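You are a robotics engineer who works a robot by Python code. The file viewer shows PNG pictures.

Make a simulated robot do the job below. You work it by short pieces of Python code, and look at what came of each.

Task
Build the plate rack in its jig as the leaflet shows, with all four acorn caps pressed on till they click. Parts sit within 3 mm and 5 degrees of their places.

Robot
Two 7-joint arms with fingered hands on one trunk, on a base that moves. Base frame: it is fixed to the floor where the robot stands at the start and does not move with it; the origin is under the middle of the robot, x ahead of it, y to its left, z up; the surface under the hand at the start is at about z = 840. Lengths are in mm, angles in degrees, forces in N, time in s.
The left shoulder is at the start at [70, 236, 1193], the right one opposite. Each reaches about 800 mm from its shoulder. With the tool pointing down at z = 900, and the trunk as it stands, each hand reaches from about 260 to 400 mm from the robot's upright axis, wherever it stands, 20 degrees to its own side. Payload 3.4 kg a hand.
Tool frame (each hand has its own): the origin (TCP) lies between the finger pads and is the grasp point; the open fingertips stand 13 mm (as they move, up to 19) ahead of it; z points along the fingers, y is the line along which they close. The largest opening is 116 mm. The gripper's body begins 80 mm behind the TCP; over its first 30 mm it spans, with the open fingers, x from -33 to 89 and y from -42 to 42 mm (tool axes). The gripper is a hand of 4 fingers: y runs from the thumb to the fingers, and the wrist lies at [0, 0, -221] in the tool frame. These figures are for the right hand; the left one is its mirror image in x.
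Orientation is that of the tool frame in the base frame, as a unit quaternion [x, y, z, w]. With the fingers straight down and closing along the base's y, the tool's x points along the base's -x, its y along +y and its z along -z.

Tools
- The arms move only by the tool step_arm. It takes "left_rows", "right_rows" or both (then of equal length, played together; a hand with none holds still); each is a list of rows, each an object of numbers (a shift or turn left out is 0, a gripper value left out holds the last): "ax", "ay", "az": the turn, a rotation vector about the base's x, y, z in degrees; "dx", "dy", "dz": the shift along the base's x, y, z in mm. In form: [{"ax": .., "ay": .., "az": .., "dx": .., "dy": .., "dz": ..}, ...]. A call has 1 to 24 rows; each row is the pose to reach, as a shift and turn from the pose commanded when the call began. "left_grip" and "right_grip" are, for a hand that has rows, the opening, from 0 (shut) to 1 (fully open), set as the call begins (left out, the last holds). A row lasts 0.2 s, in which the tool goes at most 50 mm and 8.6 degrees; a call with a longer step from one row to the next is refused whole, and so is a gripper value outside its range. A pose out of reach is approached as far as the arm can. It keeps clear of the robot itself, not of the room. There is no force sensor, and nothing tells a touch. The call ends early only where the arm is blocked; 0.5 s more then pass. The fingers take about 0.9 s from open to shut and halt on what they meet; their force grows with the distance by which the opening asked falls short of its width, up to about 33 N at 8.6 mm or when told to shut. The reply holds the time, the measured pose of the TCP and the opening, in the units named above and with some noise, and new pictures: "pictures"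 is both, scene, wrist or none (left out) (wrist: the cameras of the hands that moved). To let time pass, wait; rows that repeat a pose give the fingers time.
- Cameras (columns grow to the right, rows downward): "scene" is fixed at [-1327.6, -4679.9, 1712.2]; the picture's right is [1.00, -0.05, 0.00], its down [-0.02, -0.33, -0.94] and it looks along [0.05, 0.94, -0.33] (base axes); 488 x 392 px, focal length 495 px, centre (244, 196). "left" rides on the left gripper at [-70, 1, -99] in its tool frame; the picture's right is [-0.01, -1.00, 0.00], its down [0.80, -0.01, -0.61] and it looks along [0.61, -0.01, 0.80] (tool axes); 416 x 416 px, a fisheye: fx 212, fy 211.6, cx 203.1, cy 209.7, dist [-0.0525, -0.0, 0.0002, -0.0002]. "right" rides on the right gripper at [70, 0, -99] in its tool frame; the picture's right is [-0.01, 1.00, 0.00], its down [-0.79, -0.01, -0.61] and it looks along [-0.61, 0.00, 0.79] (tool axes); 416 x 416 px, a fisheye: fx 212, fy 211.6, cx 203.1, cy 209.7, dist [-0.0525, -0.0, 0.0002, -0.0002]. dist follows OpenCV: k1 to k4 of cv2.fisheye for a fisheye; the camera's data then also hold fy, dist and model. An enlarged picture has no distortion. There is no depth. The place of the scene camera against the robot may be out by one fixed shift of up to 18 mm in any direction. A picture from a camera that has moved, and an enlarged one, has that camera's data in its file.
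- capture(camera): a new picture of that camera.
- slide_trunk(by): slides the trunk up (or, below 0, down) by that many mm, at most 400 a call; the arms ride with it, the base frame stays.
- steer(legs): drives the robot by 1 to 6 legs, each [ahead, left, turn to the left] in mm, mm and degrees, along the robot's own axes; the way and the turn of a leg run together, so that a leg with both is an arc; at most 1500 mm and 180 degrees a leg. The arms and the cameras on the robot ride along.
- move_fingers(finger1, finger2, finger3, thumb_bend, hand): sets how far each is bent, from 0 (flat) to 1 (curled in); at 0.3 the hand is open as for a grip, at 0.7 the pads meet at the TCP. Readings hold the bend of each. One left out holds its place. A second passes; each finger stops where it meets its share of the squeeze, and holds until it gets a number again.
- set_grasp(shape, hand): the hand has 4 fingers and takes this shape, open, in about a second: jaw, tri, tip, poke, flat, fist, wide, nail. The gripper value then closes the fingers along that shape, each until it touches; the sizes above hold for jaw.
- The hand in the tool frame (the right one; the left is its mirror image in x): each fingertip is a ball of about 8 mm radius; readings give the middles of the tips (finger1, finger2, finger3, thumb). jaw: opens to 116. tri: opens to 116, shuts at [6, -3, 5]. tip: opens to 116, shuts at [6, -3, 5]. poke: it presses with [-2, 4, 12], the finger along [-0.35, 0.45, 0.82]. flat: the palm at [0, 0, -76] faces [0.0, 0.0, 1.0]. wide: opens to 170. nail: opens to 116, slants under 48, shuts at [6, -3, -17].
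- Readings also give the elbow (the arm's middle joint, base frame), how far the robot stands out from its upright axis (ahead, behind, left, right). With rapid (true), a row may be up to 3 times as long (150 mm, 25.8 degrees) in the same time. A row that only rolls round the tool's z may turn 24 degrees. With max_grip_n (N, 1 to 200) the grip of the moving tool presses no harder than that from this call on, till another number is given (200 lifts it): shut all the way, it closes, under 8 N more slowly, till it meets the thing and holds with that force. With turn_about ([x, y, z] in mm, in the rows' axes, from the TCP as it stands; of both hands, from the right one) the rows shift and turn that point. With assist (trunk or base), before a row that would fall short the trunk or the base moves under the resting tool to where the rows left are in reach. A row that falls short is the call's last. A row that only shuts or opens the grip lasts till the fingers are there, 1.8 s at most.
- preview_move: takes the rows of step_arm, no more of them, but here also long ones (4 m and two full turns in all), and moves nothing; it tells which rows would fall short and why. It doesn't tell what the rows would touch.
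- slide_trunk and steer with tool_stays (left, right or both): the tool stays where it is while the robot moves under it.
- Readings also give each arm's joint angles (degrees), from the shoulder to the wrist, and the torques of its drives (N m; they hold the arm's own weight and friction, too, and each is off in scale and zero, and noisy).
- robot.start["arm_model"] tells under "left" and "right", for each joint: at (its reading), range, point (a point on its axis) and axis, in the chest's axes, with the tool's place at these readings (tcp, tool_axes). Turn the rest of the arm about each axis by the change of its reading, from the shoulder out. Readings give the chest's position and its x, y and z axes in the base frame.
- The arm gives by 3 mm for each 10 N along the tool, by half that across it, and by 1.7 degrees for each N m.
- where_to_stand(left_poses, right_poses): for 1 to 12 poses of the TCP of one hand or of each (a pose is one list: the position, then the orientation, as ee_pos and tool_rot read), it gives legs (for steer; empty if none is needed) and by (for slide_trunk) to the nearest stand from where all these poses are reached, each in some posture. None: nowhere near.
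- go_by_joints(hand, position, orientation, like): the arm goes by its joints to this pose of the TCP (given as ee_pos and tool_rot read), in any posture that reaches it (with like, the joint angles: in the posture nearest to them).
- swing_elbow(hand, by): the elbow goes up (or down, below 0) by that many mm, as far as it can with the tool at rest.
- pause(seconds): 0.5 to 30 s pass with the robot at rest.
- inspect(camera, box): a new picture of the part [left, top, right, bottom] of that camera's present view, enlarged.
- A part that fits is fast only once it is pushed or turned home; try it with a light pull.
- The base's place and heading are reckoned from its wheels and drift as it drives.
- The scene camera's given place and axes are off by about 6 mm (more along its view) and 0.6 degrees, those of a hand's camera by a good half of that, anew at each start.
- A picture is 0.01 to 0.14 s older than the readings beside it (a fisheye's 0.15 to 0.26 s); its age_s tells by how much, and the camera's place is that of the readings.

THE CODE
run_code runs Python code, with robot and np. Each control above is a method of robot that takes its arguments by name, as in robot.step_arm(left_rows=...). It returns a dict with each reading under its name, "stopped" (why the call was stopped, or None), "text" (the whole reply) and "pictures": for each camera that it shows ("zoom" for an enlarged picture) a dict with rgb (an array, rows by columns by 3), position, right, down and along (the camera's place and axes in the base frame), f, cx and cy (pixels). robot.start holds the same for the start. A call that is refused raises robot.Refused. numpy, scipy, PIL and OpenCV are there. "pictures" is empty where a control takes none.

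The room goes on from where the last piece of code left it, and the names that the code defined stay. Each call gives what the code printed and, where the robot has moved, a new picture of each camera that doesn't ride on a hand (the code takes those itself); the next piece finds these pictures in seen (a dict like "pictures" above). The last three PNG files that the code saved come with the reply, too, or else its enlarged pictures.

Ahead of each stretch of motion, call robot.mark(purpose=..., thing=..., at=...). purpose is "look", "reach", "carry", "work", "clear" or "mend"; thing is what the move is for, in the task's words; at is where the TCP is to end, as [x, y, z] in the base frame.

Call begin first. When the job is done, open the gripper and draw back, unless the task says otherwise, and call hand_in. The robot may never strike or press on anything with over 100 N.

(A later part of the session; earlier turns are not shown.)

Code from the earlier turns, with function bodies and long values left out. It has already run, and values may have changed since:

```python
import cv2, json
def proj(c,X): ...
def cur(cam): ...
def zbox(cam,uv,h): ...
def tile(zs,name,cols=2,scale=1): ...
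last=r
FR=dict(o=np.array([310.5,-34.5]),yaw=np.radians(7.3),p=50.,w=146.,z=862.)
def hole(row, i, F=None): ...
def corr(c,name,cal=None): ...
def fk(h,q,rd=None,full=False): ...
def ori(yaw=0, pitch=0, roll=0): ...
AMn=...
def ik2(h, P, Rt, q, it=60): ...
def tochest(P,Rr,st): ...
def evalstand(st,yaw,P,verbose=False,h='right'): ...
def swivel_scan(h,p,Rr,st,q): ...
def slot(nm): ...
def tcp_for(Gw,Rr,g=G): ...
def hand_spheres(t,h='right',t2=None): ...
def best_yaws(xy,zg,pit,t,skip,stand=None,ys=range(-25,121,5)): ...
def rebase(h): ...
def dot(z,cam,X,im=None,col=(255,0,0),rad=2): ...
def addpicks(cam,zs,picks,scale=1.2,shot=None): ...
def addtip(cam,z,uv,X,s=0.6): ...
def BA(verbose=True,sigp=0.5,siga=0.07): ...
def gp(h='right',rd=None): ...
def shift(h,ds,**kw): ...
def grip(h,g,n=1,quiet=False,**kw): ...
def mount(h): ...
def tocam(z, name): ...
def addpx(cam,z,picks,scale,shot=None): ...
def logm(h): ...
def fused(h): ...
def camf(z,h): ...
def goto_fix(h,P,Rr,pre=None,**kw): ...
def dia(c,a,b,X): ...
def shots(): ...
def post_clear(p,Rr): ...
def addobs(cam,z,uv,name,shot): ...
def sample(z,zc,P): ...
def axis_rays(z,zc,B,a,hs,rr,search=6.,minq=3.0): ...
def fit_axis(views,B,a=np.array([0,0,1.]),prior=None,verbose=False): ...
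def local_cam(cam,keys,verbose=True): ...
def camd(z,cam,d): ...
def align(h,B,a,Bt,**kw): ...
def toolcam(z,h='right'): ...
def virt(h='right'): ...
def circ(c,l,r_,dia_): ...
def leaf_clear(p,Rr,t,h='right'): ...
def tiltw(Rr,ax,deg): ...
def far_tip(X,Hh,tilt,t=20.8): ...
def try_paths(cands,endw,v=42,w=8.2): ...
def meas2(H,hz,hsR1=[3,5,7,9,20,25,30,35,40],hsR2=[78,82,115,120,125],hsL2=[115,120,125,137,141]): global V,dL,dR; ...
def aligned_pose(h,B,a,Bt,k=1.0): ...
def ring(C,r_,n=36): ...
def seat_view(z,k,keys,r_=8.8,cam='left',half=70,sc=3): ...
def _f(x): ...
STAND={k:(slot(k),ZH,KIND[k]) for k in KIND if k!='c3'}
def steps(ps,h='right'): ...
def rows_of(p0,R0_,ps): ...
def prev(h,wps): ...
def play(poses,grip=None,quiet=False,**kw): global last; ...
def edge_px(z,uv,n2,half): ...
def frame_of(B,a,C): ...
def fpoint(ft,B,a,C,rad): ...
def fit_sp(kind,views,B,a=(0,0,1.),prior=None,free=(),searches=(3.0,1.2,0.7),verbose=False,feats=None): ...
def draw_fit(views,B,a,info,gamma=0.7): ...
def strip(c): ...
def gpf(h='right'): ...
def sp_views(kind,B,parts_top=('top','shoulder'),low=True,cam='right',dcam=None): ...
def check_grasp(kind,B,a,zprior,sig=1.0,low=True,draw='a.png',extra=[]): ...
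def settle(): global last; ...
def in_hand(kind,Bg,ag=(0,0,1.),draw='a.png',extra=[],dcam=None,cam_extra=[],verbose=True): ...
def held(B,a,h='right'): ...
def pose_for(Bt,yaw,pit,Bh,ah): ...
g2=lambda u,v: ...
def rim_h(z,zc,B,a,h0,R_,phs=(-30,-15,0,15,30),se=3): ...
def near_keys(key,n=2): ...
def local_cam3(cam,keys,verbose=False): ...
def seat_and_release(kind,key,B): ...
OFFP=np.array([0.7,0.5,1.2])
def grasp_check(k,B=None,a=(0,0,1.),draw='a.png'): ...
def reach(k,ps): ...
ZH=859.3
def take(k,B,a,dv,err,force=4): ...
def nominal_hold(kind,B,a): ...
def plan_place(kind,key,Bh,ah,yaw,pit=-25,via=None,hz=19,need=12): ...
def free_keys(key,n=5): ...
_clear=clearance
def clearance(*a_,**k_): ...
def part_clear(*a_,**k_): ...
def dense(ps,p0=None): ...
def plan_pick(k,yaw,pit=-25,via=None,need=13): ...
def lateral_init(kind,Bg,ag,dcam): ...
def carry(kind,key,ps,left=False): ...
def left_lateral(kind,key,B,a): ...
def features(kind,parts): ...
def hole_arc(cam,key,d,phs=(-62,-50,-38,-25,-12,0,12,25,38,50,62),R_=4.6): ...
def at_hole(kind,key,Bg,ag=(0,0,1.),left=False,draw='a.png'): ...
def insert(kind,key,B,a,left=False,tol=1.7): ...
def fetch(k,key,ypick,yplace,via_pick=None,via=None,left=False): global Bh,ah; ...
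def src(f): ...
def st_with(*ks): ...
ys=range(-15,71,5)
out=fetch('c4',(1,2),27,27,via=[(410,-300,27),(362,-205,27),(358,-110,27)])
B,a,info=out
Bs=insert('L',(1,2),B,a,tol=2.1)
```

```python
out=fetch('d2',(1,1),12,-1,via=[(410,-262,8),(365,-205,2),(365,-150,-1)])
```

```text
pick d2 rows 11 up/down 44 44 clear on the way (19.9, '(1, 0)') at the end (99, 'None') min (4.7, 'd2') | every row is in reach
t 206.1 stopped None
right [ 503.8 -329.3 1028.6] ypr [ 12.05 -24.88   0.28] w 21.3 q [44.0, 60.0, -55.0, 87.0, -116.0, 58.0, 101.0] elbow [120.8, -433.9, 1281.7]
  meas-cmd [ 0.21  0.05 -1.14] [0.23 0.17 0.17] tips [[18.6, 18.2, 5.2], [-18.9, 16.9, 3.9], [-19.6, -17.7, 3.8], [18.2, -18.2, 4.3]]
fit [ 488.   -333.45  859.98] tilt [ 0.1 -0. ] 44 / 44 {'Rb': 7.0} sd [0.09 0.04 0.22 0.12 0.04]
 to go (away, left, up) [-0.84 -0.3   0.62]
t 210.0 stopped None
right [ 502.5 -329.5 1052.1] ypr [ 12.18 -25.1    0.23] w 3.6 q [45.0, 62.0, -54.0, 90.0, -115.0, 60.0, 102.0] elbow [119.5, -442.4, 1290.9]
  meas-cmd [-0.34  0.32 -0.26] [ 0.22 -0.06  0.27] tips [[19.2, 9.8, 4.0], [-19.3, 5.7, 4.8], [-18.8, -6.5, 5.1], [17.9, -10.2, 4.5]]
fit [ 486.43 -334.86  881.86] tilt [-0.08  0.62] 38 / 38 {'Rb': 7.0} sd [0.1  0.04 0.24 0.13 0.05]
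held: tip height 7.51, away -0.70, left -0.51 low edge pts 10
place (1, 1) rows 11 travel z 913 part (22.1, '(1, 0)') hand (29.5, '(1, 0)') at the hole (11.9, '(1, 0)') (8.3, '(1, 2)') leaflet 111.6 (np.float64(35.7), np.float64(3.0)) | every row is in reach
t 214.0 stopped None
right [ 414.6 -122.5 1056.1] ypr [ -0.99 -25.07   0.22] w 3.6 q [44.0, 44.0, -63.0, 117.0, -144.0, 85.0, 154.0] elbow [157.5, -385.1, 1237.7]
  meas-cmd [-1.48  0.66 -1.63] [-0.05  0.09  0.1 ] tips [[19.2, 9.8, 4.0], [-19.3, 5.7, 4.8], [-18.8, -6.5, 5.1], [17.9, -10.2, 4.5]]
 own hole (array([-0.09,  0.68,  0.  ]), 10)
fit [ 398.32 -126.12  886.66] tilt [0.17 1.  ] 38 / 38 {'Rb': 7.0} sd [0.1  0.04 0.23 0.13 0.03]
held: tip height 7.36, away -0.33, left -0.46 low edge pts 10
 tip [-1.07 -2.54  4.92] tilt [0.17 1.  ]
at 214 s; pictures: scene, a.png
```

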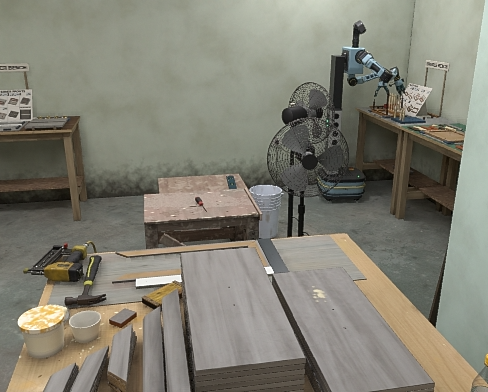

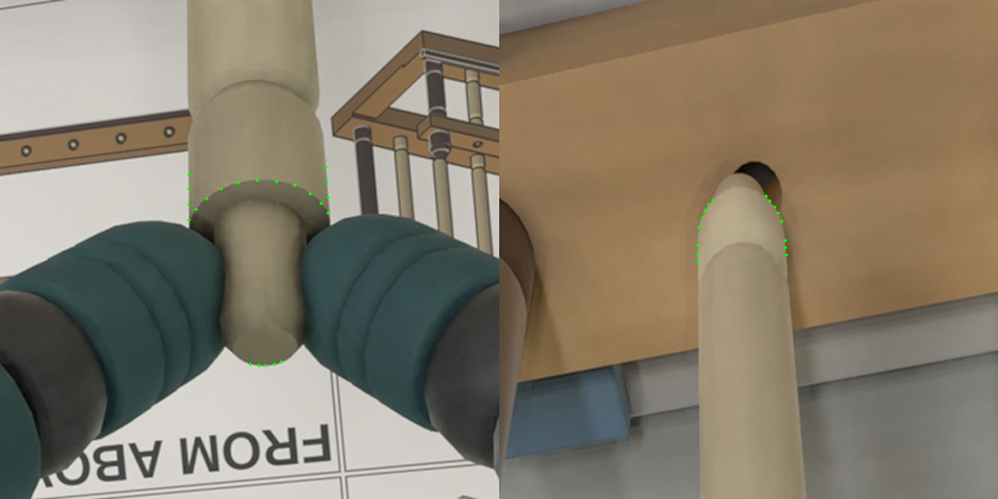

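```python
B,a,info=out
Bs=insert('L',(1,1),B,a)
if Bs is not None: seat_and_release('L',(1,1),Bs)
```

```text
own hole (array([0.32, 0.73, 0.  ]), 11)
fit [ 399.32 -123.88  884.86] tilt [ 0.18 -0.01] 38 / 38 {'Rb': 7.0} sd [0.1  0.04 0.23 0.13 0.03]
held: tip height 7.55, away -0.51, left -0.88 low edge pts 10
 tip [-0.07 -0.04  3.12] tilt [ 0.18 -0.01]
fit [ 399.6  -124.04  877.31] tilt [ 0.14 -0.34] 38 / 38 {'Rb': 7.0} sd [0.1  0.04 0.23 0.13 0.03]
held: tip height 7.60, away -0.40, left -1.23 low edge pts 10
 tip [ 0.22 -0.13 -4.43] tilt [ 0.14 -0.34]
at 219 s; pictures: scene, a.png
```

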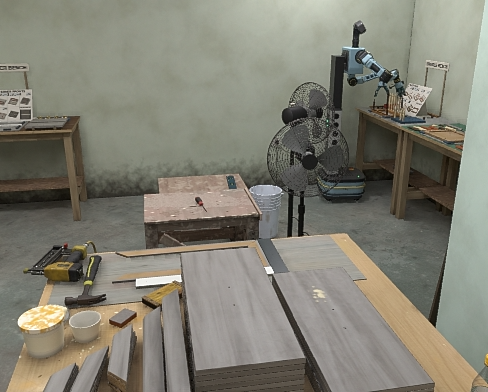

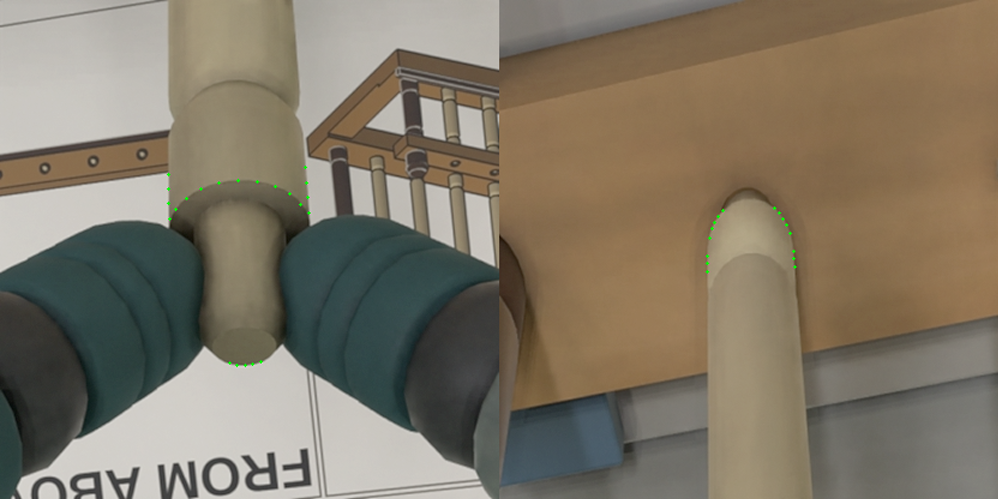

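```python
c=cur('left'); z=zbox('left',proj(corr(c,'left'),hole(1,3)+[0,0,80]),130)
tile([cv2.resize(c['rgb'],None,fx=1.5,fy=1.5),cv2.resize(z['rgb'],None,fx=1.5,fy=1.5)],'b.png')
ys=range(-15,71,5)
for k in ['a1','a3','a4','b1','b2']:
    print(k,best_yaws(slot(k),ZH+82.5,-25,17.8,[k],None,ys=ys))
s=dict(STAND)
for i in (5,4,3,2,1):
    print((0,i),best_yaws(hole(0,i)[:2],FR['z']+82.5,-25,17.8,[],s,ys=ys)); s[(0,i)]=(hole(0,i)[:2],FR['z'],'S')
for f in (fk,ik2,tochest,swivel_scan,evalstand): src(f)
```

```text
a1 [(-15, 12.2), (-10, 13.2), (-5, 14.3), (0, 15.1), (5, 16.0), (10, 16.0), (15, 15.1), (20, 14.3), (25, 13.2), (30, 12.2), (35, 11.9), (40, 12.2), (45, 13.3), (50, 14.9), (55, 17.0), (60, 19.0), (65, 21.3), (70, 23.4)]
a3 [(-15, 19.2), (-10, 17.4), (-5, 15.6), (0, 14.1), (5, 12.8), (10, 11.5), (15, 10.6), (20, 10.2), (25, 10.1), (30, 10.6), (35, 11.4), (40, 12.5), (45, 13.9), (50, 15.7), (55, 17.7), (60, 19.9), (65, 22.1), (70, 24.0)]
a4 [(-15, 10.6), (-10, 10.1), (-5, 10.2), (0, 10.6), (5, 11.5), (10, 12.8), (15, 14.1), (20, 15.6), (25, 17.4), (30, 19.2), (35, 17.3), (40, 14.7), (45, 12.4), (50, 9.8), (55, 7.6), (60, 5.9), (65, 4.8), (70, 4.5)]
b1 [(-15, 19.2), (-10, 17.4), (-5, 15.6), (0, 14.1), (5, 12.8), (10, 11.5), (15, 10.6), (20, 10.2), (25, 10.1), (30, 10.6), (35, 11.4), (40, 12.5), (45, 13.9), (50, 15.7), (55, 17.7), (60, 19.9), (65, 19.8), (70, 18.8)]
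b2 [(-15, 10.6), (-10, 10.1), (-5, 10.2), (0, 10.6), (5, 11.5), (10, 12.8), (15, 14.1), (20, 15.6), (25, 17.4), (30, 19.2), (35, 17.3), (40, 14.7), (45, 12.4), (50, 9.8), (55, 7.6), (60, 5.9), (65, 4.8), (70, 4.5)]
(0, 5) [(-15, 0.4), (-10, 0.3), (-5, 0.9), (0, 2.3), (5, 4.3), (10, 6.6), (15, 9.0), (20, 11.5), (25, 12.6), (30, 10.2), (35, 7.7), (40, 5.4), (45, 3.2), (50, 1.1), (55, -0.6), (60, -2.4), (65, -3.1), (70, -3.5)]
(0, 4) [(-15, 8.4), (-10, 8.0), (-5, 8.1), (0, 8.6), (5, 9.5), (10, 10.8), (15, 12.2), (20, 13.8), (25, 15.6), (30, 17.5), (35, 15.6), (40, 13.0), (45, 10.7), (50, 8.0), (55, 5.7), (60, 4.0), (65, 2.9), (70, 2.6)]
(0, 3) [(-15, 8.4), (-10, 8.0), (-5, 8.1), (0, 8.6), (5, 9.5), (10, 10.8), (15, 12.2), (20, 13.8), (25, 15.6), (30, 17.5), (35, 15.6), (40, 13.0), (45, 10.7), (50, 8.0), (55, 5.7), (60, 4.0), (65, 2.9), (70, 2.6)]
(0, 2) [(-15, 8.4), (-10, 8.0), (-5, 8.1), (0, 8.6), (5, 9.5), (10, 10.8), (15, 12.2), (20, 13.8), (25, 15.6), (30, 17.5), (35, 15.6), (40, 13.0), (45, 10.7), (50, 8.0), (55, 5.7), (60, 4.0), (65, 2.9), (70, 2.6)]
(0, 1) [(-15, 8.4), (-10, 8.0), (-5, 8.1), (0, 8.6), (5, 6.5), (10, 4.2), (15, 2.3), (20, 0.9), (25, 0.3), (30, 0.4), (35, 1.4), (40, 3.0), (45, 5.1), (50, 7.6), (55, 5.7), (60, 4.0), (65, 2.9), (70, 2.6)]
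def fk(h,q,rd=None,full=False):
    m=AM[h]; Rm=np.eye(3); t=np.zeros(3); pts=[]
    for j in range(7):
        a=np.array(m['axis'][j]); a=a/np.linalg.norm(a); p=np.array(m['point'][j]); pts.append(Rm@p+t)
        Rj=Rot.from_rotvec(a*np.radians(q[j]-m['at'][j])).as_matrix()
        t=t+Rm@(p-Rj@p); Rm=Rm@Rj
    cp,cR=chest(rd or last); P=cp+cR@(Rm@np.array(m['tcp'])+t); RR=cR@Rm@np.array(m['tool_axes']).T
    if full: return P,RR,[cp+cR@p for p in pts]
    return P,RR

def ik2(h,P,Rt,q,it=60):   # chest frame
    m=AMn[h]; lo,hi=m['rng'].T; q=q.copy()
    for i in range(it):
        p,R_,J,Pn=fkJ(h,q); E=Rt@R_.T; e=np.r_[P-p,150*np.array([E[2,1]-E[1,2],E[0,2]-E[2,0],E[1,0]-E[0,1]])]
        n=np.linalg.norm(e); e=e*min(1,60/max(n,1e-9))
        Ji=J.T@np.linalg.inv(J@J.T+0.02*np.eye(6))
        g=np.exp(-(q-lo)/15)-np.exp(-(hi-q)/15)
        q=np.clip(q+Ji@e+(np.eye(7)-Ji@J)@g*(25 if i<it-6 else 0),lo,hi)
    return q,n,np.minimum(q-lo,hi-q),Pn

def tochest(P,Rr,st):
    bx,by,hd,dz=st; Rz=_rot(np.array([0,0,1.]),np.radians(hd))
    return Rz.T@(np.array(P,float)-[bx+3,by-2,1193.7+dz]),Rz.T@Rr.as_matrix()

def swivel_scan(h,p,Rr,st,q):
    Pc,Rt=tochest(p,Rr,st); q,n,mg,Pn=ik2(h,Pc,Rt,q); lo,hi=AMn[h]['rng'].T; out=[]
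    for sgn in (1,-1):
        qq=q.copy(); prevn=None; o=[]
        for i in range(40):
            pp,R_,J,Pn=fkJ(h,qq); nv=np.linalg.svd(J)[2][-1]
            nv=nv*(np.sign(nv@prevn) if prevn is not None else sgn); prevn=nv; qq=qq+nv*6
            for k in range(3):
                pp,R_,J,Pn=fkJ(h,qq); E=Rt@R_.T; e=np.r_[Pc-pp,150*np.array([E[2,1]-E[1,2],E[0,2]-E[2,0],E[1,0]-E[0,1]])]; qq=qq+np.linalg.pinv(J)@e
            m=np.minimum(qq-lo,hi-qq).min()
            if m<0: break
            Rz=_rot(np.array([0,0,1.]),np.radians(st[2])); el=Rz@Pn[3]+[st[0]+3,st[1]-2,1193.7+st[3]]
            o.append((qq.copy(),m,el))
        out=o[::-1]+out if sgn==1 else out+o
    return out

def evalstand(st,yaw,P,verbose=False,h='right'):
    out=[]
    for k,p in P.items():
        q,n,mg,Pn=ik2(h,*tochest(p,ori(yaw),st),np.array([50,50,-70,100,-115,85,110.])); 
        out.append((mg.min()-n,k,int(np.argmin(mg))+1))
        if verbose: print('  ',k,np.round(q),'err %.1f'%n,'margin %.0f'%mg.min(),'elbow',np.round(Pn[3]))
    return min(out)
at 219 s; pictures: b.png
```

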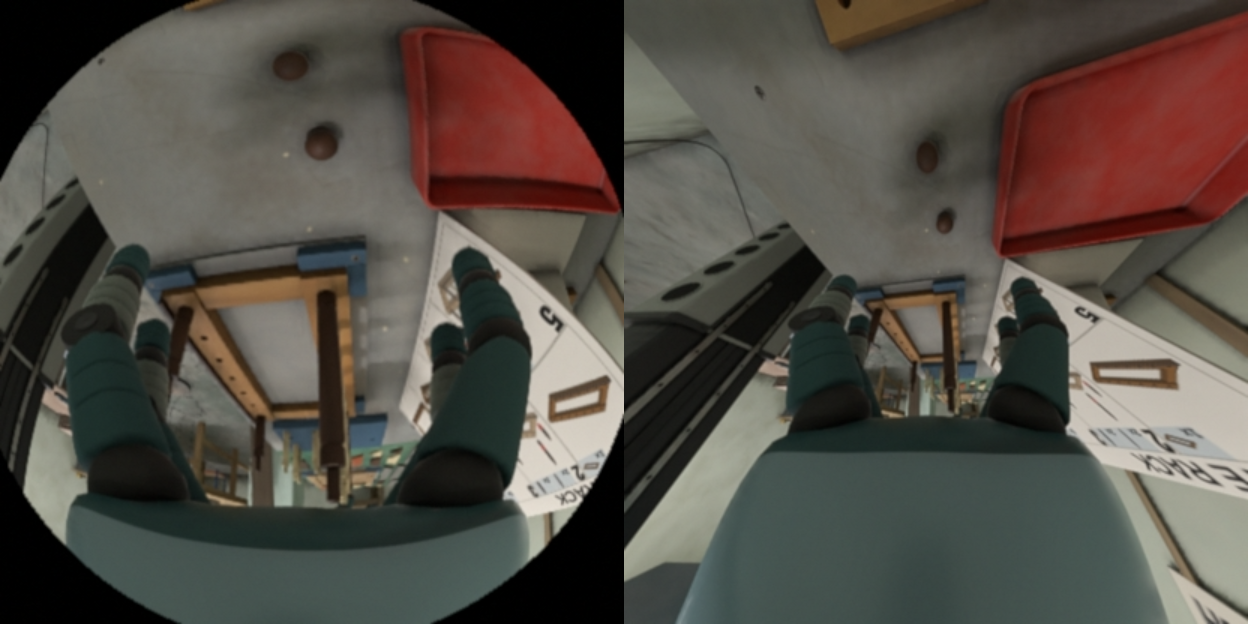

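```python
print(AMn['right']['rng'])
st=(-70,23.6,0,189)
q0=np.array(last['right_joint angles'])
for key,yaws in [((0,5),(20,25)),((0,4),(25,30)),((0,3),(25,30)),((0,2),(7,25,30)),((0,1),(-8,0,50,55))]:
    for y in yaws:
        P=tcp_for(hole(*key)+[0,0,82.5],ori(y,-25))
        q,n,mg,Pn=ik2('right',*tochest(P,ori(y,-25),st),q0)
        print(key,y,np.round(q),'err %.1f margin %.1f'%(n,mg.min()),'|',prev('right',[(P+[0,0,60],ori(y,-25)),(P,ori(y,-25))])[:110])
```

```text
[[ -66.  170.]
 [ -23.  147.]
 [-147.  147.]
 [   2.  144.]
 [-164.  164.]
 [-115.  115.]
 [-172.  172.]]
(0, 5) 20 [  42.   21.  -95.  115. -164.   85.  167.] err 2.7 margin 0.0 | every row is in reach
(0, 5) 25 [  43.   22.  -96.  116. -163.   82.  163.] err 0.0 margin 1.1 | every row is in reach
(0, 4) 25 [  42.   32.  -94.  122. -164.   78.  160.] err 0.0 margin 0.4 | every row is in reach
(0, 4) 30 [  43.   34.  -95.  122. -162.   75.  156.] err 0.0 margin 2.1 | every row is in reach
(0, 3) 25 [  38.   43.  -89.  127. -164.   74.  155.] err 0.0 margin 0.1 | every row is in reach
(0, 3) 30 [  39.   44.  -90.  127. -162.   71.  150.] err 0.0 margin 1.9 | every row is in reach
(0, 2) 7 [  28.   48.  -79.  129. -164.   79.  165.] err 29.7 margin 0.0 | every row is in reach
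(0, 2) 25 [  29.   53.  -79.  130. -163.   68.  147.] err 0.0 margin 1.0 | every row is in reach
(0, 2) 30 [  28.   54.  -78.  130. -161.   66.  141.] err 0.0 margin 3.1 | every row is in reach
(0, 1) -8 [  15.   51.  -65.  130. -164.   83.  170.] err 45.3 margin 0.0 | right hand would fall short: row 2 (row 2: joint 5, 7 at its end (1 is at the shoulder); short by 39.0 mm and 
(0, 1) 0 [  15.   54.  -65.  131. -164.   77.  163.] err 33.6 margin 0.0 | every row is in reach
(0, 1) 50 [  24.   66.  -69.  128. -143.   51.  107.] err 0.0 margin 15.6 | every row is in reach
(0, 1) 55 [  27.   67.  -72.  128. -139.   49.  101.] err 0.0 margin 16.4 | every row is in reach
at 219 s; pictures: scene
```

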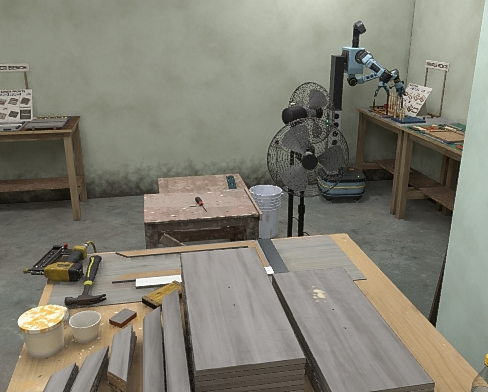

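```python
print(best_yaws(hole(0,1)[:2],FR['z']+82.5,-25,17.8,[],None,ys=range(45,81,5)))
out=fetch('b1',(0,1),52,62,via=[(325,-215,58),(298,-150,62)])
```

```text
[(45, 5.1), (50, 7.6), (55, 10.1), (60, 12.4), (65, 15.0), (70, 17.6), (75, 20.2), (80, 22.7)]
pick b1 rows 13 up/down 59 74 clear on the way (15.5, '(1, 0)') at the end (16.2, 'b2') min (4.8, 'b1') | every row is in reach
t 222.4 stopped None
right [ 370.9 -286.5  954.8] ypr [ 52.02 -25.05   0.51] w 20.5 q [30.0, 73.0, -62.0, 100.0, -97.0, 42.0, 57.0] elbow [66.0, -465.7, 1300.0]
  meas-cmd [-1.28  0.35  0.06] [0.32 0.33 0.24] tips [[19.5, 18.1, 3.3], [-19.6, 18.2, 5.2], [-19.4, -17.3, 4.9], [17.5, -18.1, 3.7]]
fit [ 362.07 -299.01  860.47] tilt [-0.09 -0.15] 43 / 44 {'Rb': 7.0} sd [0.08 0.1  0.22 0.13 0.17]
 to go (away, left, up) [ 0.44 -0.27  0.51]
t 226.2 stopped None
right [ 371.9 -286.   975.7] ypr [ 51.87 -24.89   0.49] w 2.9 q [31.0, 75.0, -61.0, 104.0, -97.0, 44.0, 59.0] elbow [61.1, -469.9, 1309.2]
  meas-cmd [-0.76  0.66 -1.55] [0.18 0.42 0.07] tips [[18.2, 12.5, 3.9], [-18.8, 6.5, 3.9], [-19.8, -6.3, 3.6], [18.6, -8.9, 3.8]]
fit [ 360.6  -298.78  880.97] tilt [ 0.1  -0.16] 38 / 38 {'Rb': 7.0} sd [0.08 0.1  0.24 0.14 0.18]
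held: tip height 7.24, away -1.30, left 0.70 low edge pts 10
place (0, 1) rows 9 travel z 913 part (27.2, '(0, 0)') hand (34.1, '(1, 0)') at the hole (16.2, '(0, 0)') (17.1, '(0, 0)') leaflet 176.9 (np.float64(35.8), np.float64(2.3)) | every row is in reach
t 229.9 stopped None
right [ 269.2 -129.5  981. ] ypr [ 62.07 -25.06   0.43] w 3.0 q [29.0, 69.0, -69.0, 129.0, -130.0, 50.0, 90.0] elbow [71.3, -457.2, 1279.8]
  meas-cmd [-0.3  -2.48 -1.38] [0.36 0.16 0.25] tips [[19.6, 11.6, 3.9], [-18.8, 6.5, 3.9], [-19.8, -6.3, 3.6], [18.6, -8.9, 3.8]]
right 3 holes, offset [-0.76  0.33 -0.6 ] fused [-0.25 -0.08  0.28]
 own hole (array([-0.16, -0.01,  0.  ]), 11)
fit [ 259.72 -142.21  886.42] tilt [ 0.09 -0.34] 38 / 38 {'Rb': 7.0} sd [0.06 0.12 0.24 0.11 0.19]
held: tip height 7.55, away -1.66, left 0.73 low edge pts 10
 tip [-0.61 -0.2   4.68] tilt [ 0.09 -0.34]
at 230 s; pictures: scene, a.png
```

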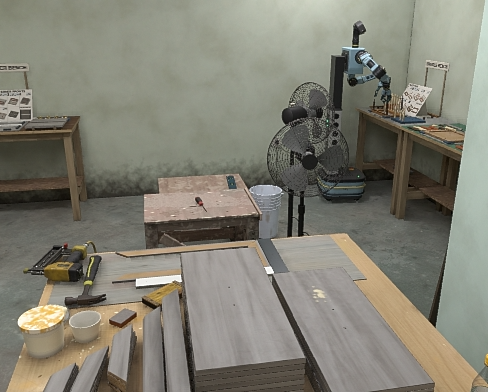

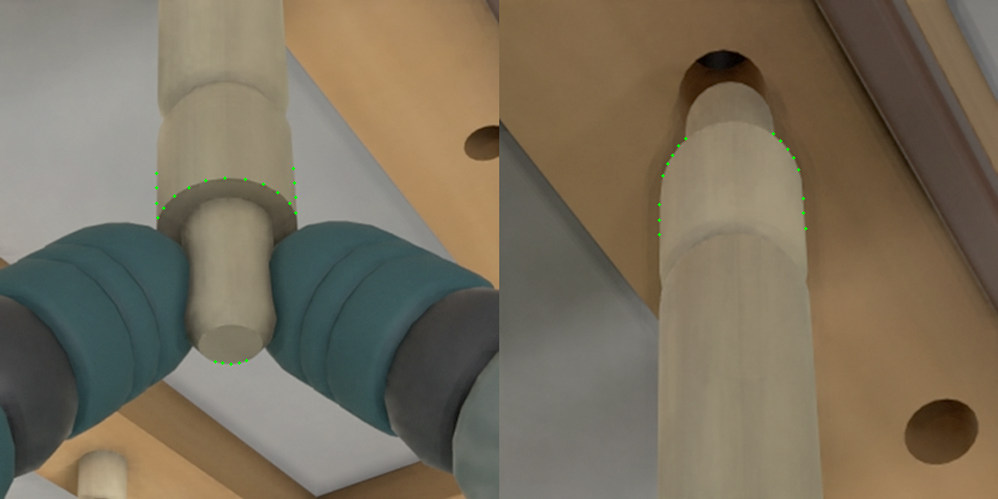

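```python
B,a,info=out
Bs=insert('S',(0,1),B,a)
if Bs is not None: seat_and_release('S',(0,1),Bs)
```

```text
right 3 holes, offset [-0.12  1.18  0.03] fused [-0.34  0.85  0.06]
fit [ 260.66 -142.15  877.34] tilt [ 0.27 -0.16] 38 / 38 {'Rb': 7.0} sd [0.06 0.11 0.24 0.11 0.19]
held: tip height 7.32, away -1.67, left 0.82 low edge pts 10
 tip [ 0.28 -0.18 -4.4 ] tilt [ 0.27 -0.16]
at 235 s; pictures: scene, a.png
```

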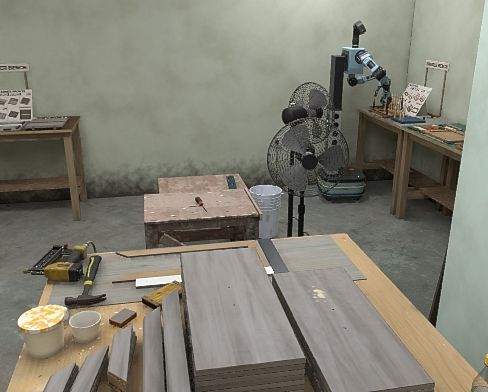

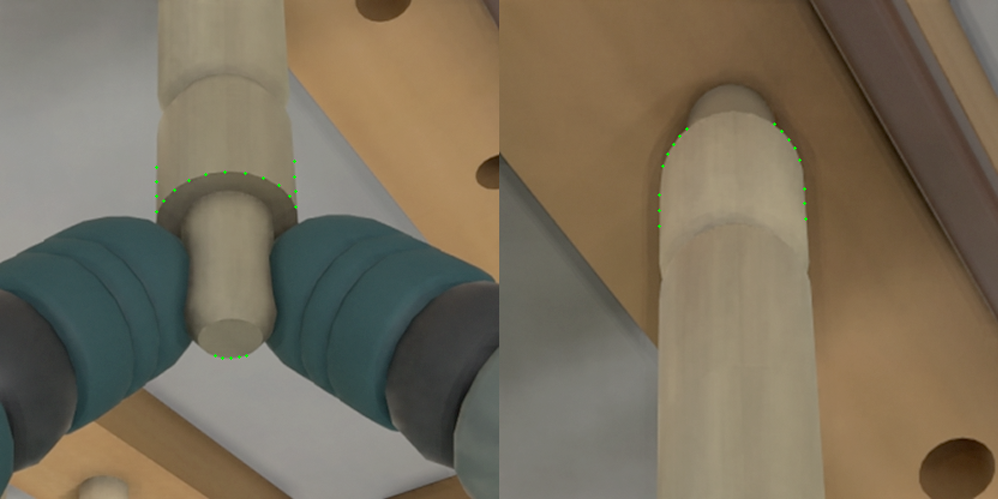

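```python
s=dict(STAND)
for i in (2,3,4,5):
    print((0,i),best_yaws(hole(0,i)[:2],FR['z']+82.5,-25,17.8,[],s,ys=range(15,76,5))); s[(0,i)]=(hole(0,i)[:2],FR['z'],'S')
print('b2',best_yaws(slot('b2'),ZH+82.5,-25,17.8,['b2'],None,ys=range(15,76,5)))
out=fetch('b2',(0,2),50,56,via=[(345,-270,52),(305,-185,56),(290,-105,56)])
```

```text
(0, 2) [(15, 8.5), (20, 8.1), (25, 8.0), (30, 8.5), (35, 9.3), (40, 10.5), (45, 12.0), (50, 13.8), (55, 15.9), (60, 18.2), (65, 20.3), (70, 22.2), (75, 24.1)]
(0, 3) [(15, 8.5), (20, 8.1), (25, 8.0), (30, 8.5), (35, 9.3), (40, 10.5), (45, 12.0), (50, 13.8), (55, 15.9), (60, 18.2), (65, 20.3), (70, 22.2), (75, 24.1)]
(0, 4) [(15, 8.5), (20, 8.1), (25, 8.0), (30, 8.5), (35, 9.3), (40, 10.5), (45, 12.0), (50, 13.8), (55, 15.9), (60, 18.2), (65, 20.3), (70, 22.2), (75, 24.1)]
(0, 5) [(15, 8.5), (20, 8.1), (25, 8.0), (30, 8.5), (35, 7.7), (40, 5.4), (45, 3.2), (50, 1.1), (55, -0.6), (60, -2.4), (65, -3.1), (70, -3.5), (75, -2.8)]
b2 [(15, 34.1), (20, 32.4), (25, 31.1), (30, 30.4), (35, 30.2), (40, 30.6), (45, 31.5), (50, 32.9), (55, 34.7), (60, 36.5), (65, 38.4), (70, 40.5), (75, 40.7)]
pick b2 rows 10 up/down 44 44 clear on the way (16.0, '(0, 0)') at the end (32.2, 'a1') min (4.8, 'b2') | every row is in reach
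t 237.8 stopped None
right [ 379.2 -336.2  953.3] ypr [ 49.94 -24.79   0.44] w 20.5 q [34.0, 75.0, -66.0, 94.0, -87.0, 41.0, 48.0] elbow [62.9, -468.4, 1309.7]
  meas-cmd [ 0.11  0.3  -1.44] [0.1  0.44 0.12] tips [[19.1, 17.7, 4.6], [-19.4, 17.5, 4.6], [-19.3, -17.6, 4.5], [19.1, -18.8, 4.0]]
fit [ 368.68 -349.5   859.93] tilt [0.03 0.  ] 43 / 44 {'Rb': 7.0} sd [0.08 0.1  0.22 0.13 0.16]
 to go (away, left, up) [-1.2  -0.94  0.13]
t 241.5 stopped None
right [ 377.1 -338.   975.5] ypr [ 49.94 -24.79   0.44] w 3.1 q [35.0, 78.0, -64.0, 97.0, -86.0, 43.0, 49.0] elbow [57.0, -474.3, 1322.0]
  meas-cmd [-1.95  0.02 -1.36] [0.1  0.44 0.12] tips [[19.4, 11.8, 4.8], [-19.2, 6.0, 3.8], [-18.9, -6.3, 3.3], [19.2, -10.6, 3.9]]
fit [ 369.62 -350.77  882.41] tilt [-0.3   0.64] 37 / 37 {'Rb': 7.0} sd [0.09 0.1  0.24 0.15 0.18]
held: tip height 6.75, away 0.75, left -0.56 low edge pts 10
place (0, 2) rows 12 travel z 913 part (21.1, '(0, 1)') hand (29.9, '(0, 0)') at the hole (17.1, '(0, 1)') (16.6, '(0, 1)') leaflet 176.6 (np.float64(34.5), np.float64(1.5)) | every row is in reach
t 245.7 stopped None
right [261.5 -82.3 978.8] ypr [ 56.   -25.29   0.57] w 3.1 q [29.0, 59.0, -72.0, 131.0, -142.0, 57.0, 106.0] elbow [82.8, -429.4, 1244.1]
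  meas-cmd [-1.08 -0.9  -3.15] [0.28 0.05 0.24] tips [[19.4, 11.8, 4.8], [-19.2, 6.0, 3.8], [-18.9, -6.3, 3.3], [19.2, -10.6, 3.9]]
right 3 holes, offset [ 0.44 -0.09 -0.93] fused [ 0.58 -0.24 -0.75]
 own hole (array([ 0.07, -0.11,  0.  ]), 11)
fit [253.35 -94.16 885.24] tilt [-0.16 -0.12] 37 / 37 {'Rb': 7.0} sd [0.08 0.12 0.25 0.13 0.2 ]
held: tip height 6.81, away 0.55, left -0.50 low edge pts 10
 tip [-0.72  0.13  3.5 ] tilt [-0.16 -0.12]
at 246 s; pictures: scene, a.png
```

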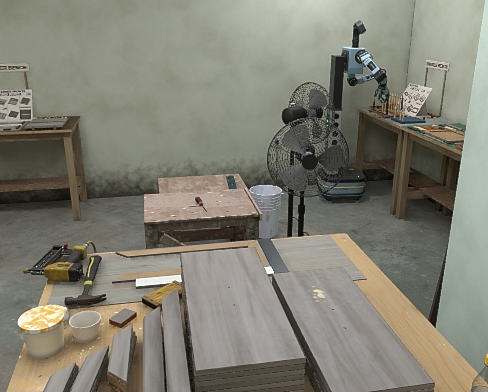

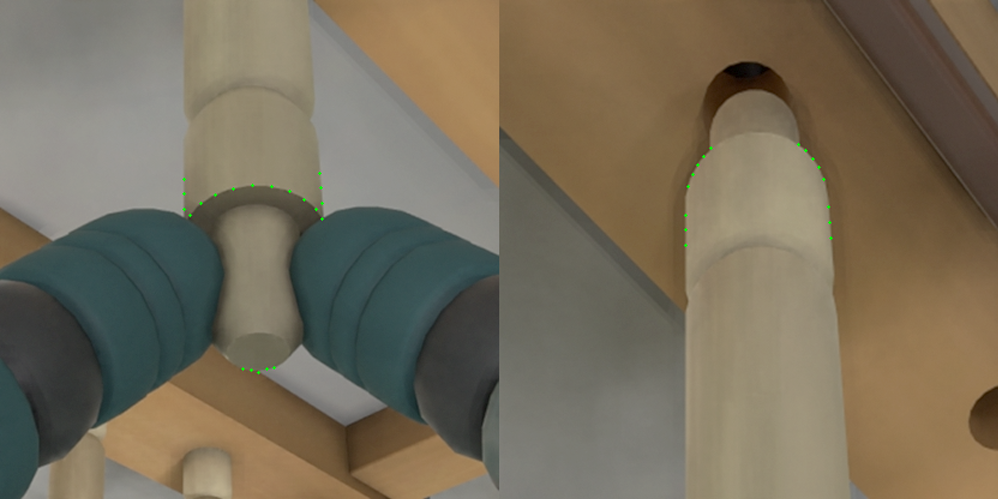

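```python
B,a,info=out
Bs=insert('S',(0,2),B,a)
if Bs is not None:
    seat_and_release('S',(0,2),Bs)
    print('a1',best_yaws(slot('a1'),ZH+82.5,-25,17.8,['a1'],None,ys=range(35,66,5)))
    out=fetch('a1',(0,3),52,56,via=[(305,-235,54),(303,-170,56),(285,-60,56)])
```

```text
right 3 holes, offset [-0.97  1.22 -0.78] fused [-0.07  0.61 -0.35]
fit [254.46 -94.06 878.12] tilt [-0.02  0.02] 37 / 37 {'Rb': 7.0} sd [0.07 0.11 0.24 0.13 0.19]
held: tip height 7.08, away 0.65, left -0.37 low edge pts 10
 tip [ 0.35  0.2  -3.63] tilt [-0.02  0.02]
a1 [(35, 45.2), (40, 45.9), (45, 47.1), (50, 48.8), (55, 51.0), (60, 53.6), (65, 56.5)]
pick a1 rows 10 up/down 44 44 clear on the way (13.6, '(0, 0)') at the end (49.4, 'a3') min (4.8, 'a1') | every row is in reach
t 252.3 stopped None
right [ 311.2 -295.2  954.8] ypr [ 52.04 -25.     0.4 ] w 20.3 q [26.0, 84.0, -66.0, 111.0, -98.0, 32.0, 60.0] elbow [36.3, -480.7, 1338.3]
  meas-cmd [-1.31 -0.49  0.06] [0.22 0.29 0.21] tips [[18.7, 17.8, 4.6], [-18.8, 17.0, 4.4], [-18.8, -17.8, 3.6], [18.7, -17.8, 3.5]]
fit [ 301.8  -306.97  860.82] tilt [-0.03  0.02] 43 / 44 {'Rb': 7.0} sd [0.08 0.1  0.22 0.13 0.17]
 to go (away, left, up) [0.86 0.18 1.25]
t 256.6 stopped None
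right [ 312.1 -295.9  975.7] ypr [ 52.04 -25.     0.4 ] w 3.5 q [27.0, 86.0, -65.0, 114.0, -97.0, 34.0, 61.0] elbow [31.0, -486.3, 1351.9]
  meas-cmd [-0.79 -1.97 -2.3 ] [0.22 0.29 0.21] tips [[19.2, 10.6, 4.4], [-19.2, 6.3, 3.4], [-19.5, -5.6, 4.0], [18.4, -9.7, 4.8]]
fit [ 302.72 -308.21  881.6 ] tilt [ 0.21 -0.59] 38 / 38 {'Rb': 7.0} sd [0.08 0.1  0.24 0.14 0.17]
held: tip height 7.23, away -0.97, left -0.75 low edge pts 10
place (0, 3) rows 11 travel z 913 part (20.6, '(0, 0)') hand (27.0, '(0, 0)') at the hole (19.1, '(0, 2)') (18.6, '(0, 2)') leaflet 222.5 (np.float64(37.2), np.float64(1.1)) | every row is in reach
t 260.5 stopped None
right [258.7 -33.3 980.7] ypr [ 56.16 -24.64   0.07] w 3.5 q [30.0, 48.0, -74.0, 129.0, -148.0, 66.0, 111.0] elbow [107.5, -396.1, 1209.4]
  meas-cmd [ 1.55 -1.22 -1.63] [0.05 0.11 0.19] tips [[19.5, 9.5, 4.9], [-19.2, 6.3, 3.4], [-19.5, -5.6, 4.0], [18.4, -9.7, 4.8]]
right 2 holes, offset [-1.26 -0.33  1.31] fused [ 0.14 -0.6   0.6 ]
 own hole (array([-0.05, -0.02,  0.  ]), 11)
fit [248.05 -47.23 887.01] tilt [-0.01 -0.42] 37 / 38 {'Rb': 7.0} sd [0.09 0.14 0.32 0.15 0.21]
held: tip height 6.64, away -2.42, left -1.01 low edge pts 10
 tip [ 0.14 -0.51  5.27] tilt [-0.01 -0.42]
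at 261 s; pictures: scene, a.png
```

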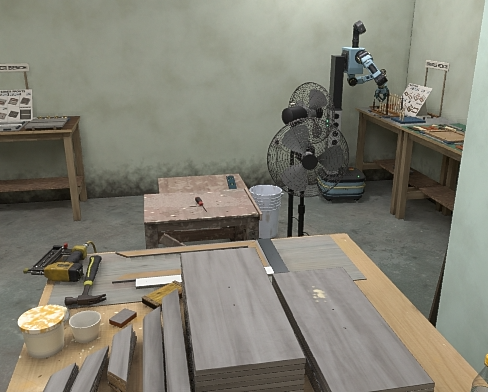

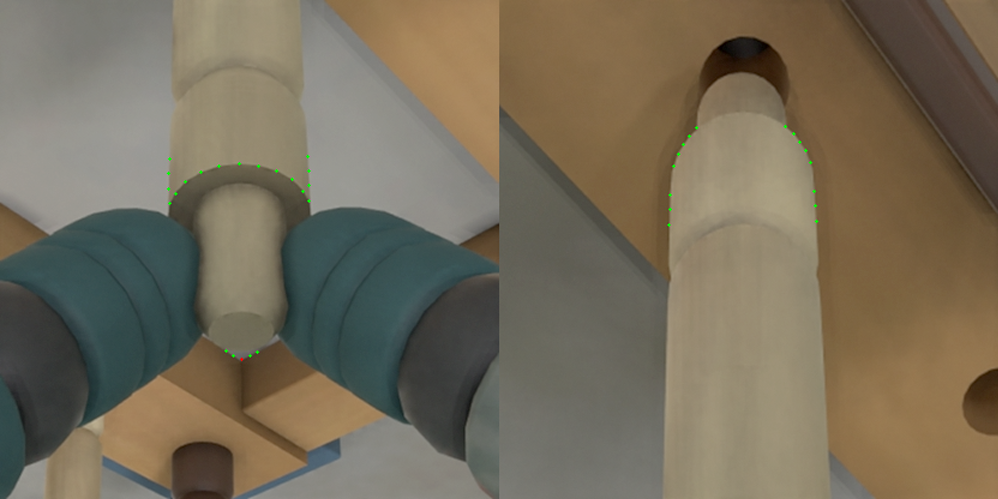

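```python
B,a,info=out
Bs=insert('S',(0,3),B,a)
if Bs is not None:
    seat_and_release('S',(0,3),Bs)
    out=fetch('a4',(0,5),30,26,via=[(350,-390,30),(330,-230,30),(305,-100,28),(280,35,26)])
```

```text
right 2 holes, offset [0.47 0.58 1.01] fused [-0.06  0.04  0.21]
fit [247.87 -46.05 876.93] tilt [-0.06  0.27] 38 / 38 {'Rb': 7.0} sd [0.07 0.11 0.24 0.13 0.18]
held: tip height 7.72, away -1.63, left -0.69 low edge pts 10
 tip [-0.02  0.49 -4.81] tilt [-0.06  0.27]
pick a4 rows 15 up/down 44 44 clear on the way (14.3, '(0, 0)') at the end (18.9, 'a3') min (5.0, 'a4') | every row is in reach
t 269.2 stopped None
right [ 335.8 -448.9  954. ] ypr [ 29.7  -24.82   0.35] w 19.2 q [24.0, 88.0, -66.0, 92.0, -71.0, 28.0, 46.0] elbow [26.8, -483.1, 1359.4]
  meas-cmd [-0.05 -1.83 -0.74] [ 0.19  0.31 -0.15] tips [[18.6, 18.5, 4.9], [-18.9, 17.6, 5.7], [-18.8, -17.2, 4.0], [19.0, -17.6, 5.1]]
fit [ 322.01 -455.64  859.73] tilt [-0.18 -0.07] 44 / 44 {'Rb': 7.0} sd [0.1  0.07 0.22 0.17 0.12]
 to go (away, left, up) [-0.29  0.87 -0.16]
t 272.5 stopped None
right [ 335.4 -448.5  975.5] ypr [ 29.85 -24.79   0.21] w 1.7 q [25.0, 92.0, -65.0, 96.0, -71.0, 29.0, 48.0] elbow [17.5, -486.2, 1371.7]
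  meas-cmd [ 0.24 -2.04 -1.08] [ 0.06  0.28 -0.07] tips [[18.7, 11.6, 4.6], [-18.7, 5.6, 3.7], [-18.9, -6.5, 3.2], [18.4, -9.4, 4.7]]
fit [ 321.31 -457.41  881.39] tilt [-0.53  1.03] 37 / 38 {'Rb': 7.0} sd [0.11 0.07 0.24 0.19 0.13]
held: tip height 7.57, away -0.17, left 0.20 low edge pts 10
place (0, 5) rows 21 travel z 969 part (12.8, 'a3') hand (41.6, '(1, 0)') at the hole (16.5, '(0, 6)') (13.5, '(0, 6)') leaflet 228.4 (np.float64(37.2), np.float64(0.6)) | every row is in reach
t 277.8 stopped None
right [249.2  55.7 981.9] ypr [ 25.75 -24.91   0.71] w 1.1 q [38.0, 23.0, -89.0, 119.0, -164.0, 85.0, 157.0] elbow [161.5, -289.0, 1173.6]
  meas-cmd [-1.13 -0.08 -0.82] [0.25 0.04 0.05] tips [[18.7, 11.6, 4.6], [-19.3, 6.8, 4.7], [-19.2, -6.7, 3.3], [18.6, -9.3, 4.8]]
right 1 holes, offset [-0.23  0.02  0.37] fused [-0.43 -0.21  0.35]
 own hole (array([-0.02,  0.23,  0.  ]), 10)
fit [234.31  50.72 885.04] tilt [-0.06 -0.08] 38 / 38 {'Rb': 7.0} sd [0.11 0.07 0.24 0.19 0.12]
held: tip height 8.29, away -1.58, left 0.45 low edge pts 10
 tip [-1.18  2.03  3.3 ] tilt [-0.06 -0.08]
at 278 s; pictures: scene, a.png
```

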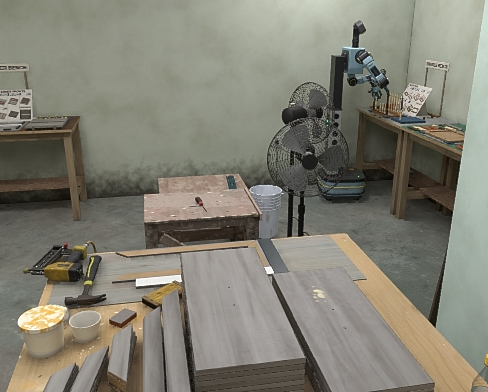

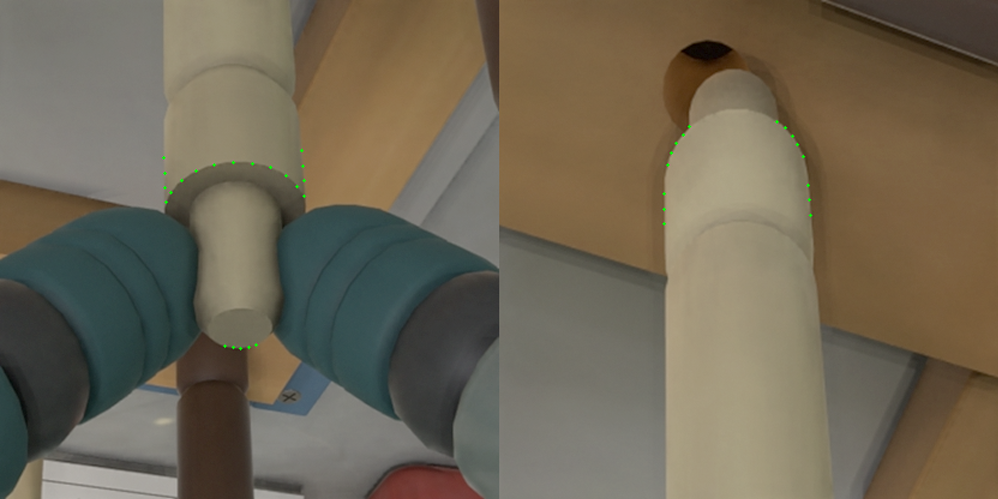

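```python
B,a,info=out
Bs=insert('S',(0,5),B,a,tol=2.4)
if Bs is not None:
    seat_and_release('S',(0,5),Bs)
    print((0,4),best_yaws(hole(0,4)[:2],FR['z']+82.5,-25,17.8,[],None,ys=range(30,56,3)))
```

```text
right 1 holes, offset [ 1.42  1.02 -0.11] fused [ 0.92 -0.06 -0.15]
fit [235.8   48.35 878.42] tilt [-0.4  -1.36] 36 / 38 {'Rb': 7.0} sd [0.16 0.1  0.37 0.24 0.14]
held: tip height 7.43, away -1.96, left 0.28 low edge pts 10
 tip [ 0.39 -0.02 -3.32] tilt [-0.4  -1.36]
(0, 4) [(30, 8.5), (33, 8.9), (36, 9.6), (39, 10.2), (42, 11.1), (45, 10.7), (48, 9.1), (51, 7.5), (54, 6.2)]
at 283 s; pictures: scene, a.png
```

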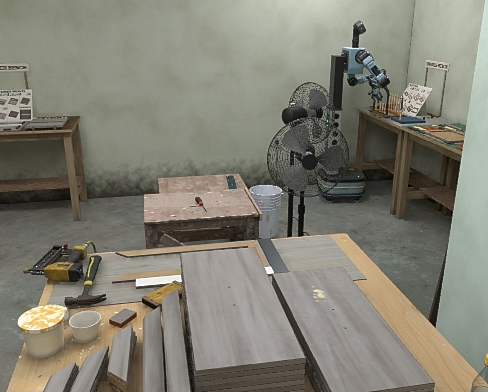

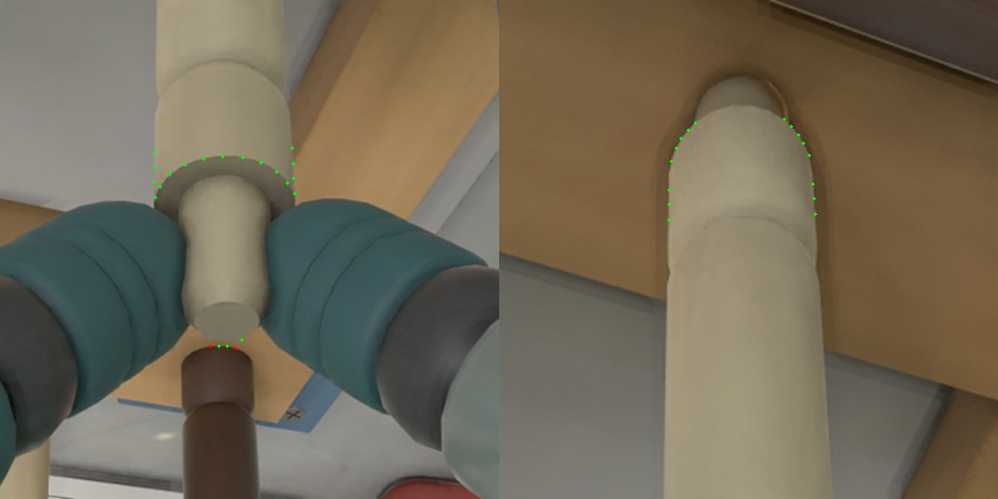

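```python
H=hole(0,5); dR=local_cam3('right',[(0,4)],True)
V=sp_views('S',H,dcam=dR); B,a,info=fit_sp('S',V,H,(0,0,1.),searches=(3.5,1.3,0.7),verbose=True)
print('off',B-H,np.degrees(a[:2]))
tile(draw_fit(V,B,a,info),'b.png',scale=1.2)
if abs(B[2]-H[2])<1.2:
    out=fetch('a3',(0,4),42,42,via=[(325,-240,42),(305,-110,42),(285,-10,42)])
```

```text
right 1 holes, offset [-0.2  -0.29  0.11] fused [-0.29 -0.15  0.1 ]
fit [235.64  48.82 868.55] tilt [-0.16 -0.01] 42 / 44 {'Rb': 7.0} sd [0.11 0.07 0.24 0.19 0.12]
off [0.14 0.11 0.81] [-0.16 -0.01]
pick a3 rows 16 up/down 44 44 clear on the way (13.5, '(0, 0)') at the end (99, 'None') min (4.9, 'a3') | every row is in reach
t 287.6 stopped None
right [ 327.9 -396.2  953.4] ypr [ 41.93 -24.83   0.26] w 21.1 q [43.0, 88.0, -85.0, 98.0, -75.0, 30.0, 42.0] elbow [29.1, -485.3, 1352.7]
  meas-cmd [ 0.44 -1.04 -1.34] [0.06 0.28 0.04] tips [[19.3, 18.1, 5.3], [-19.0, 17.0, 5.2], [-18.7, -18.0, 4.6], [19.0, -17.5, 3.9]]
fit [ 315.34 -406.78  860.53] tilt [-0.   -0.04] 43 / 44 {'Rb': 7.0} sd [0.09 0.09 0.22 0.15 0.15]
 to go (away, left, up) [-0.21  0.73  1.56]
t 291.1 stopped None
right [ 326.5 -394.3  976.4] ypr [ 41.93 -24.83   0.26] w 1.1 q [44.0, 91.0, -83.0, 102.0, -76.0, 32.0, 45.0] elbow [21.3, -488.6, 1369.0]
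  meas-cmd [-0.32  0.46 -1.9 ] [0.06 0.28 0.04] tips [[19.3, 10.9, 5.3], [-19.4, 7.5, 3.7], [-19.1, -6.4, 4.0], [19.0, -10.2, 5.4]]
fit [ 317.14 -405.89  881.16] tilt [-0.63  0.89] 37 / 38 {'Rb': 7.0} sd [0.1  0.09 0.25 0.17 0.16]
held: tip height 7.88, away 0.74, left -0.01 low edge pts 10
place (0, 4) rows 15 travel z 913 part (27.8, '(0, 3)') hand (36.8, '(1, 0)') at the hole (13.7, '(0, 3)') (12.0, '(0, 3)') leaflet 210.2 (np.float64(37.6), np.float64(0.1)) | every row is in reach
t 295.7 stopped None
right [251.9  12.5 981.2] ypr [ 41.88 -25.12   0.67] w 0.5 q [43.0, 37.0, -91.0, 126.0, -156.0, 72.0, 141.0] elbow [158.8, -354.2, 1211.6]
  meas-cmd [-1.43  1.21 -1.85] [0.26 0.02 0.17] tips [[19.0, 9.6, 5.1], [-19.4, 7.5, 3.7], [-19.1, -6.4, 4.0], [19.4, -10.3, 6.2]]
 own hole (array([ 0.1 , -0.23,  0.  ]), 11)
fit [239.25   4.87 885.36] tilt [ 1.76 -1.89] 38 / 38 {'Rb': 7.0} sd [0.09 0.1  0.24 0.17 0.15]
held: tip height 8.77, away 0.83, left -0.87 low edge pts 10
 tip [-2.89  4.28  3.63] tilt [ 1.76 -1.89]
at 296 s; pictures: scene, b.png, a.png
```

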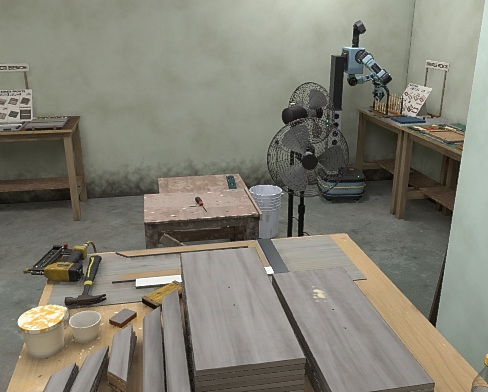

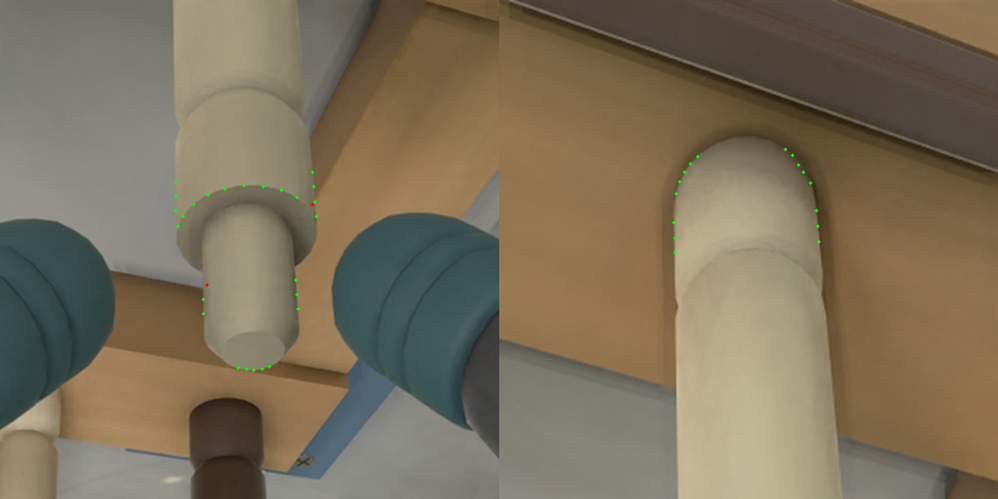

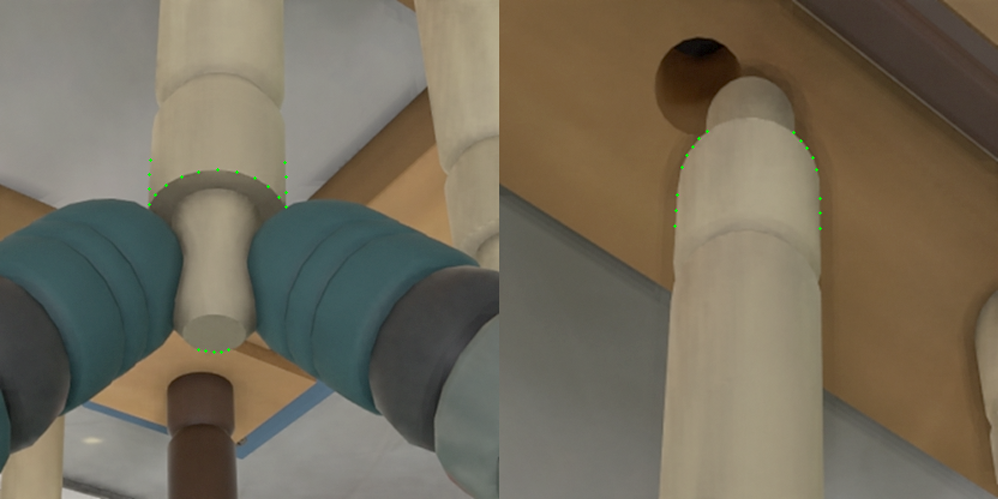

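```python
B,a,info=out
Bs=insert('S',(0,4),B,a)
if Bs is not None:
    seat_and_release('S',(0,4),Bs)
```

```text
own hole (array([-0.1 ,  0.35,  0.  ]), 11)
fit [240.89   1.38 885.57] tilt [ 0.33 -0.19] 38 / 38 {'Rb': 7.0} sd [0.1  0.09 0.25 0.17 0.15]
held: tip height 8.57, away 0.85, left -0.45 low edge pts 10
 tip [-0.9   0.37  3.83] tilt [ 0.33 -0.19]
fit [242.97   0.31 876.  ] tilt [-0.01 -0.75] 38 / 38 {'Rb': 7.0} sd [0.1  0.09 0.25 0.17 0.15]
held: tip height 8.31, away 0.69, left -0.44 low edge pts 10
 tip [ 1.27 -0.56 -5.74] tilt [-0.01 -0.75]
at 302 s; pictures: scene, a.png
```

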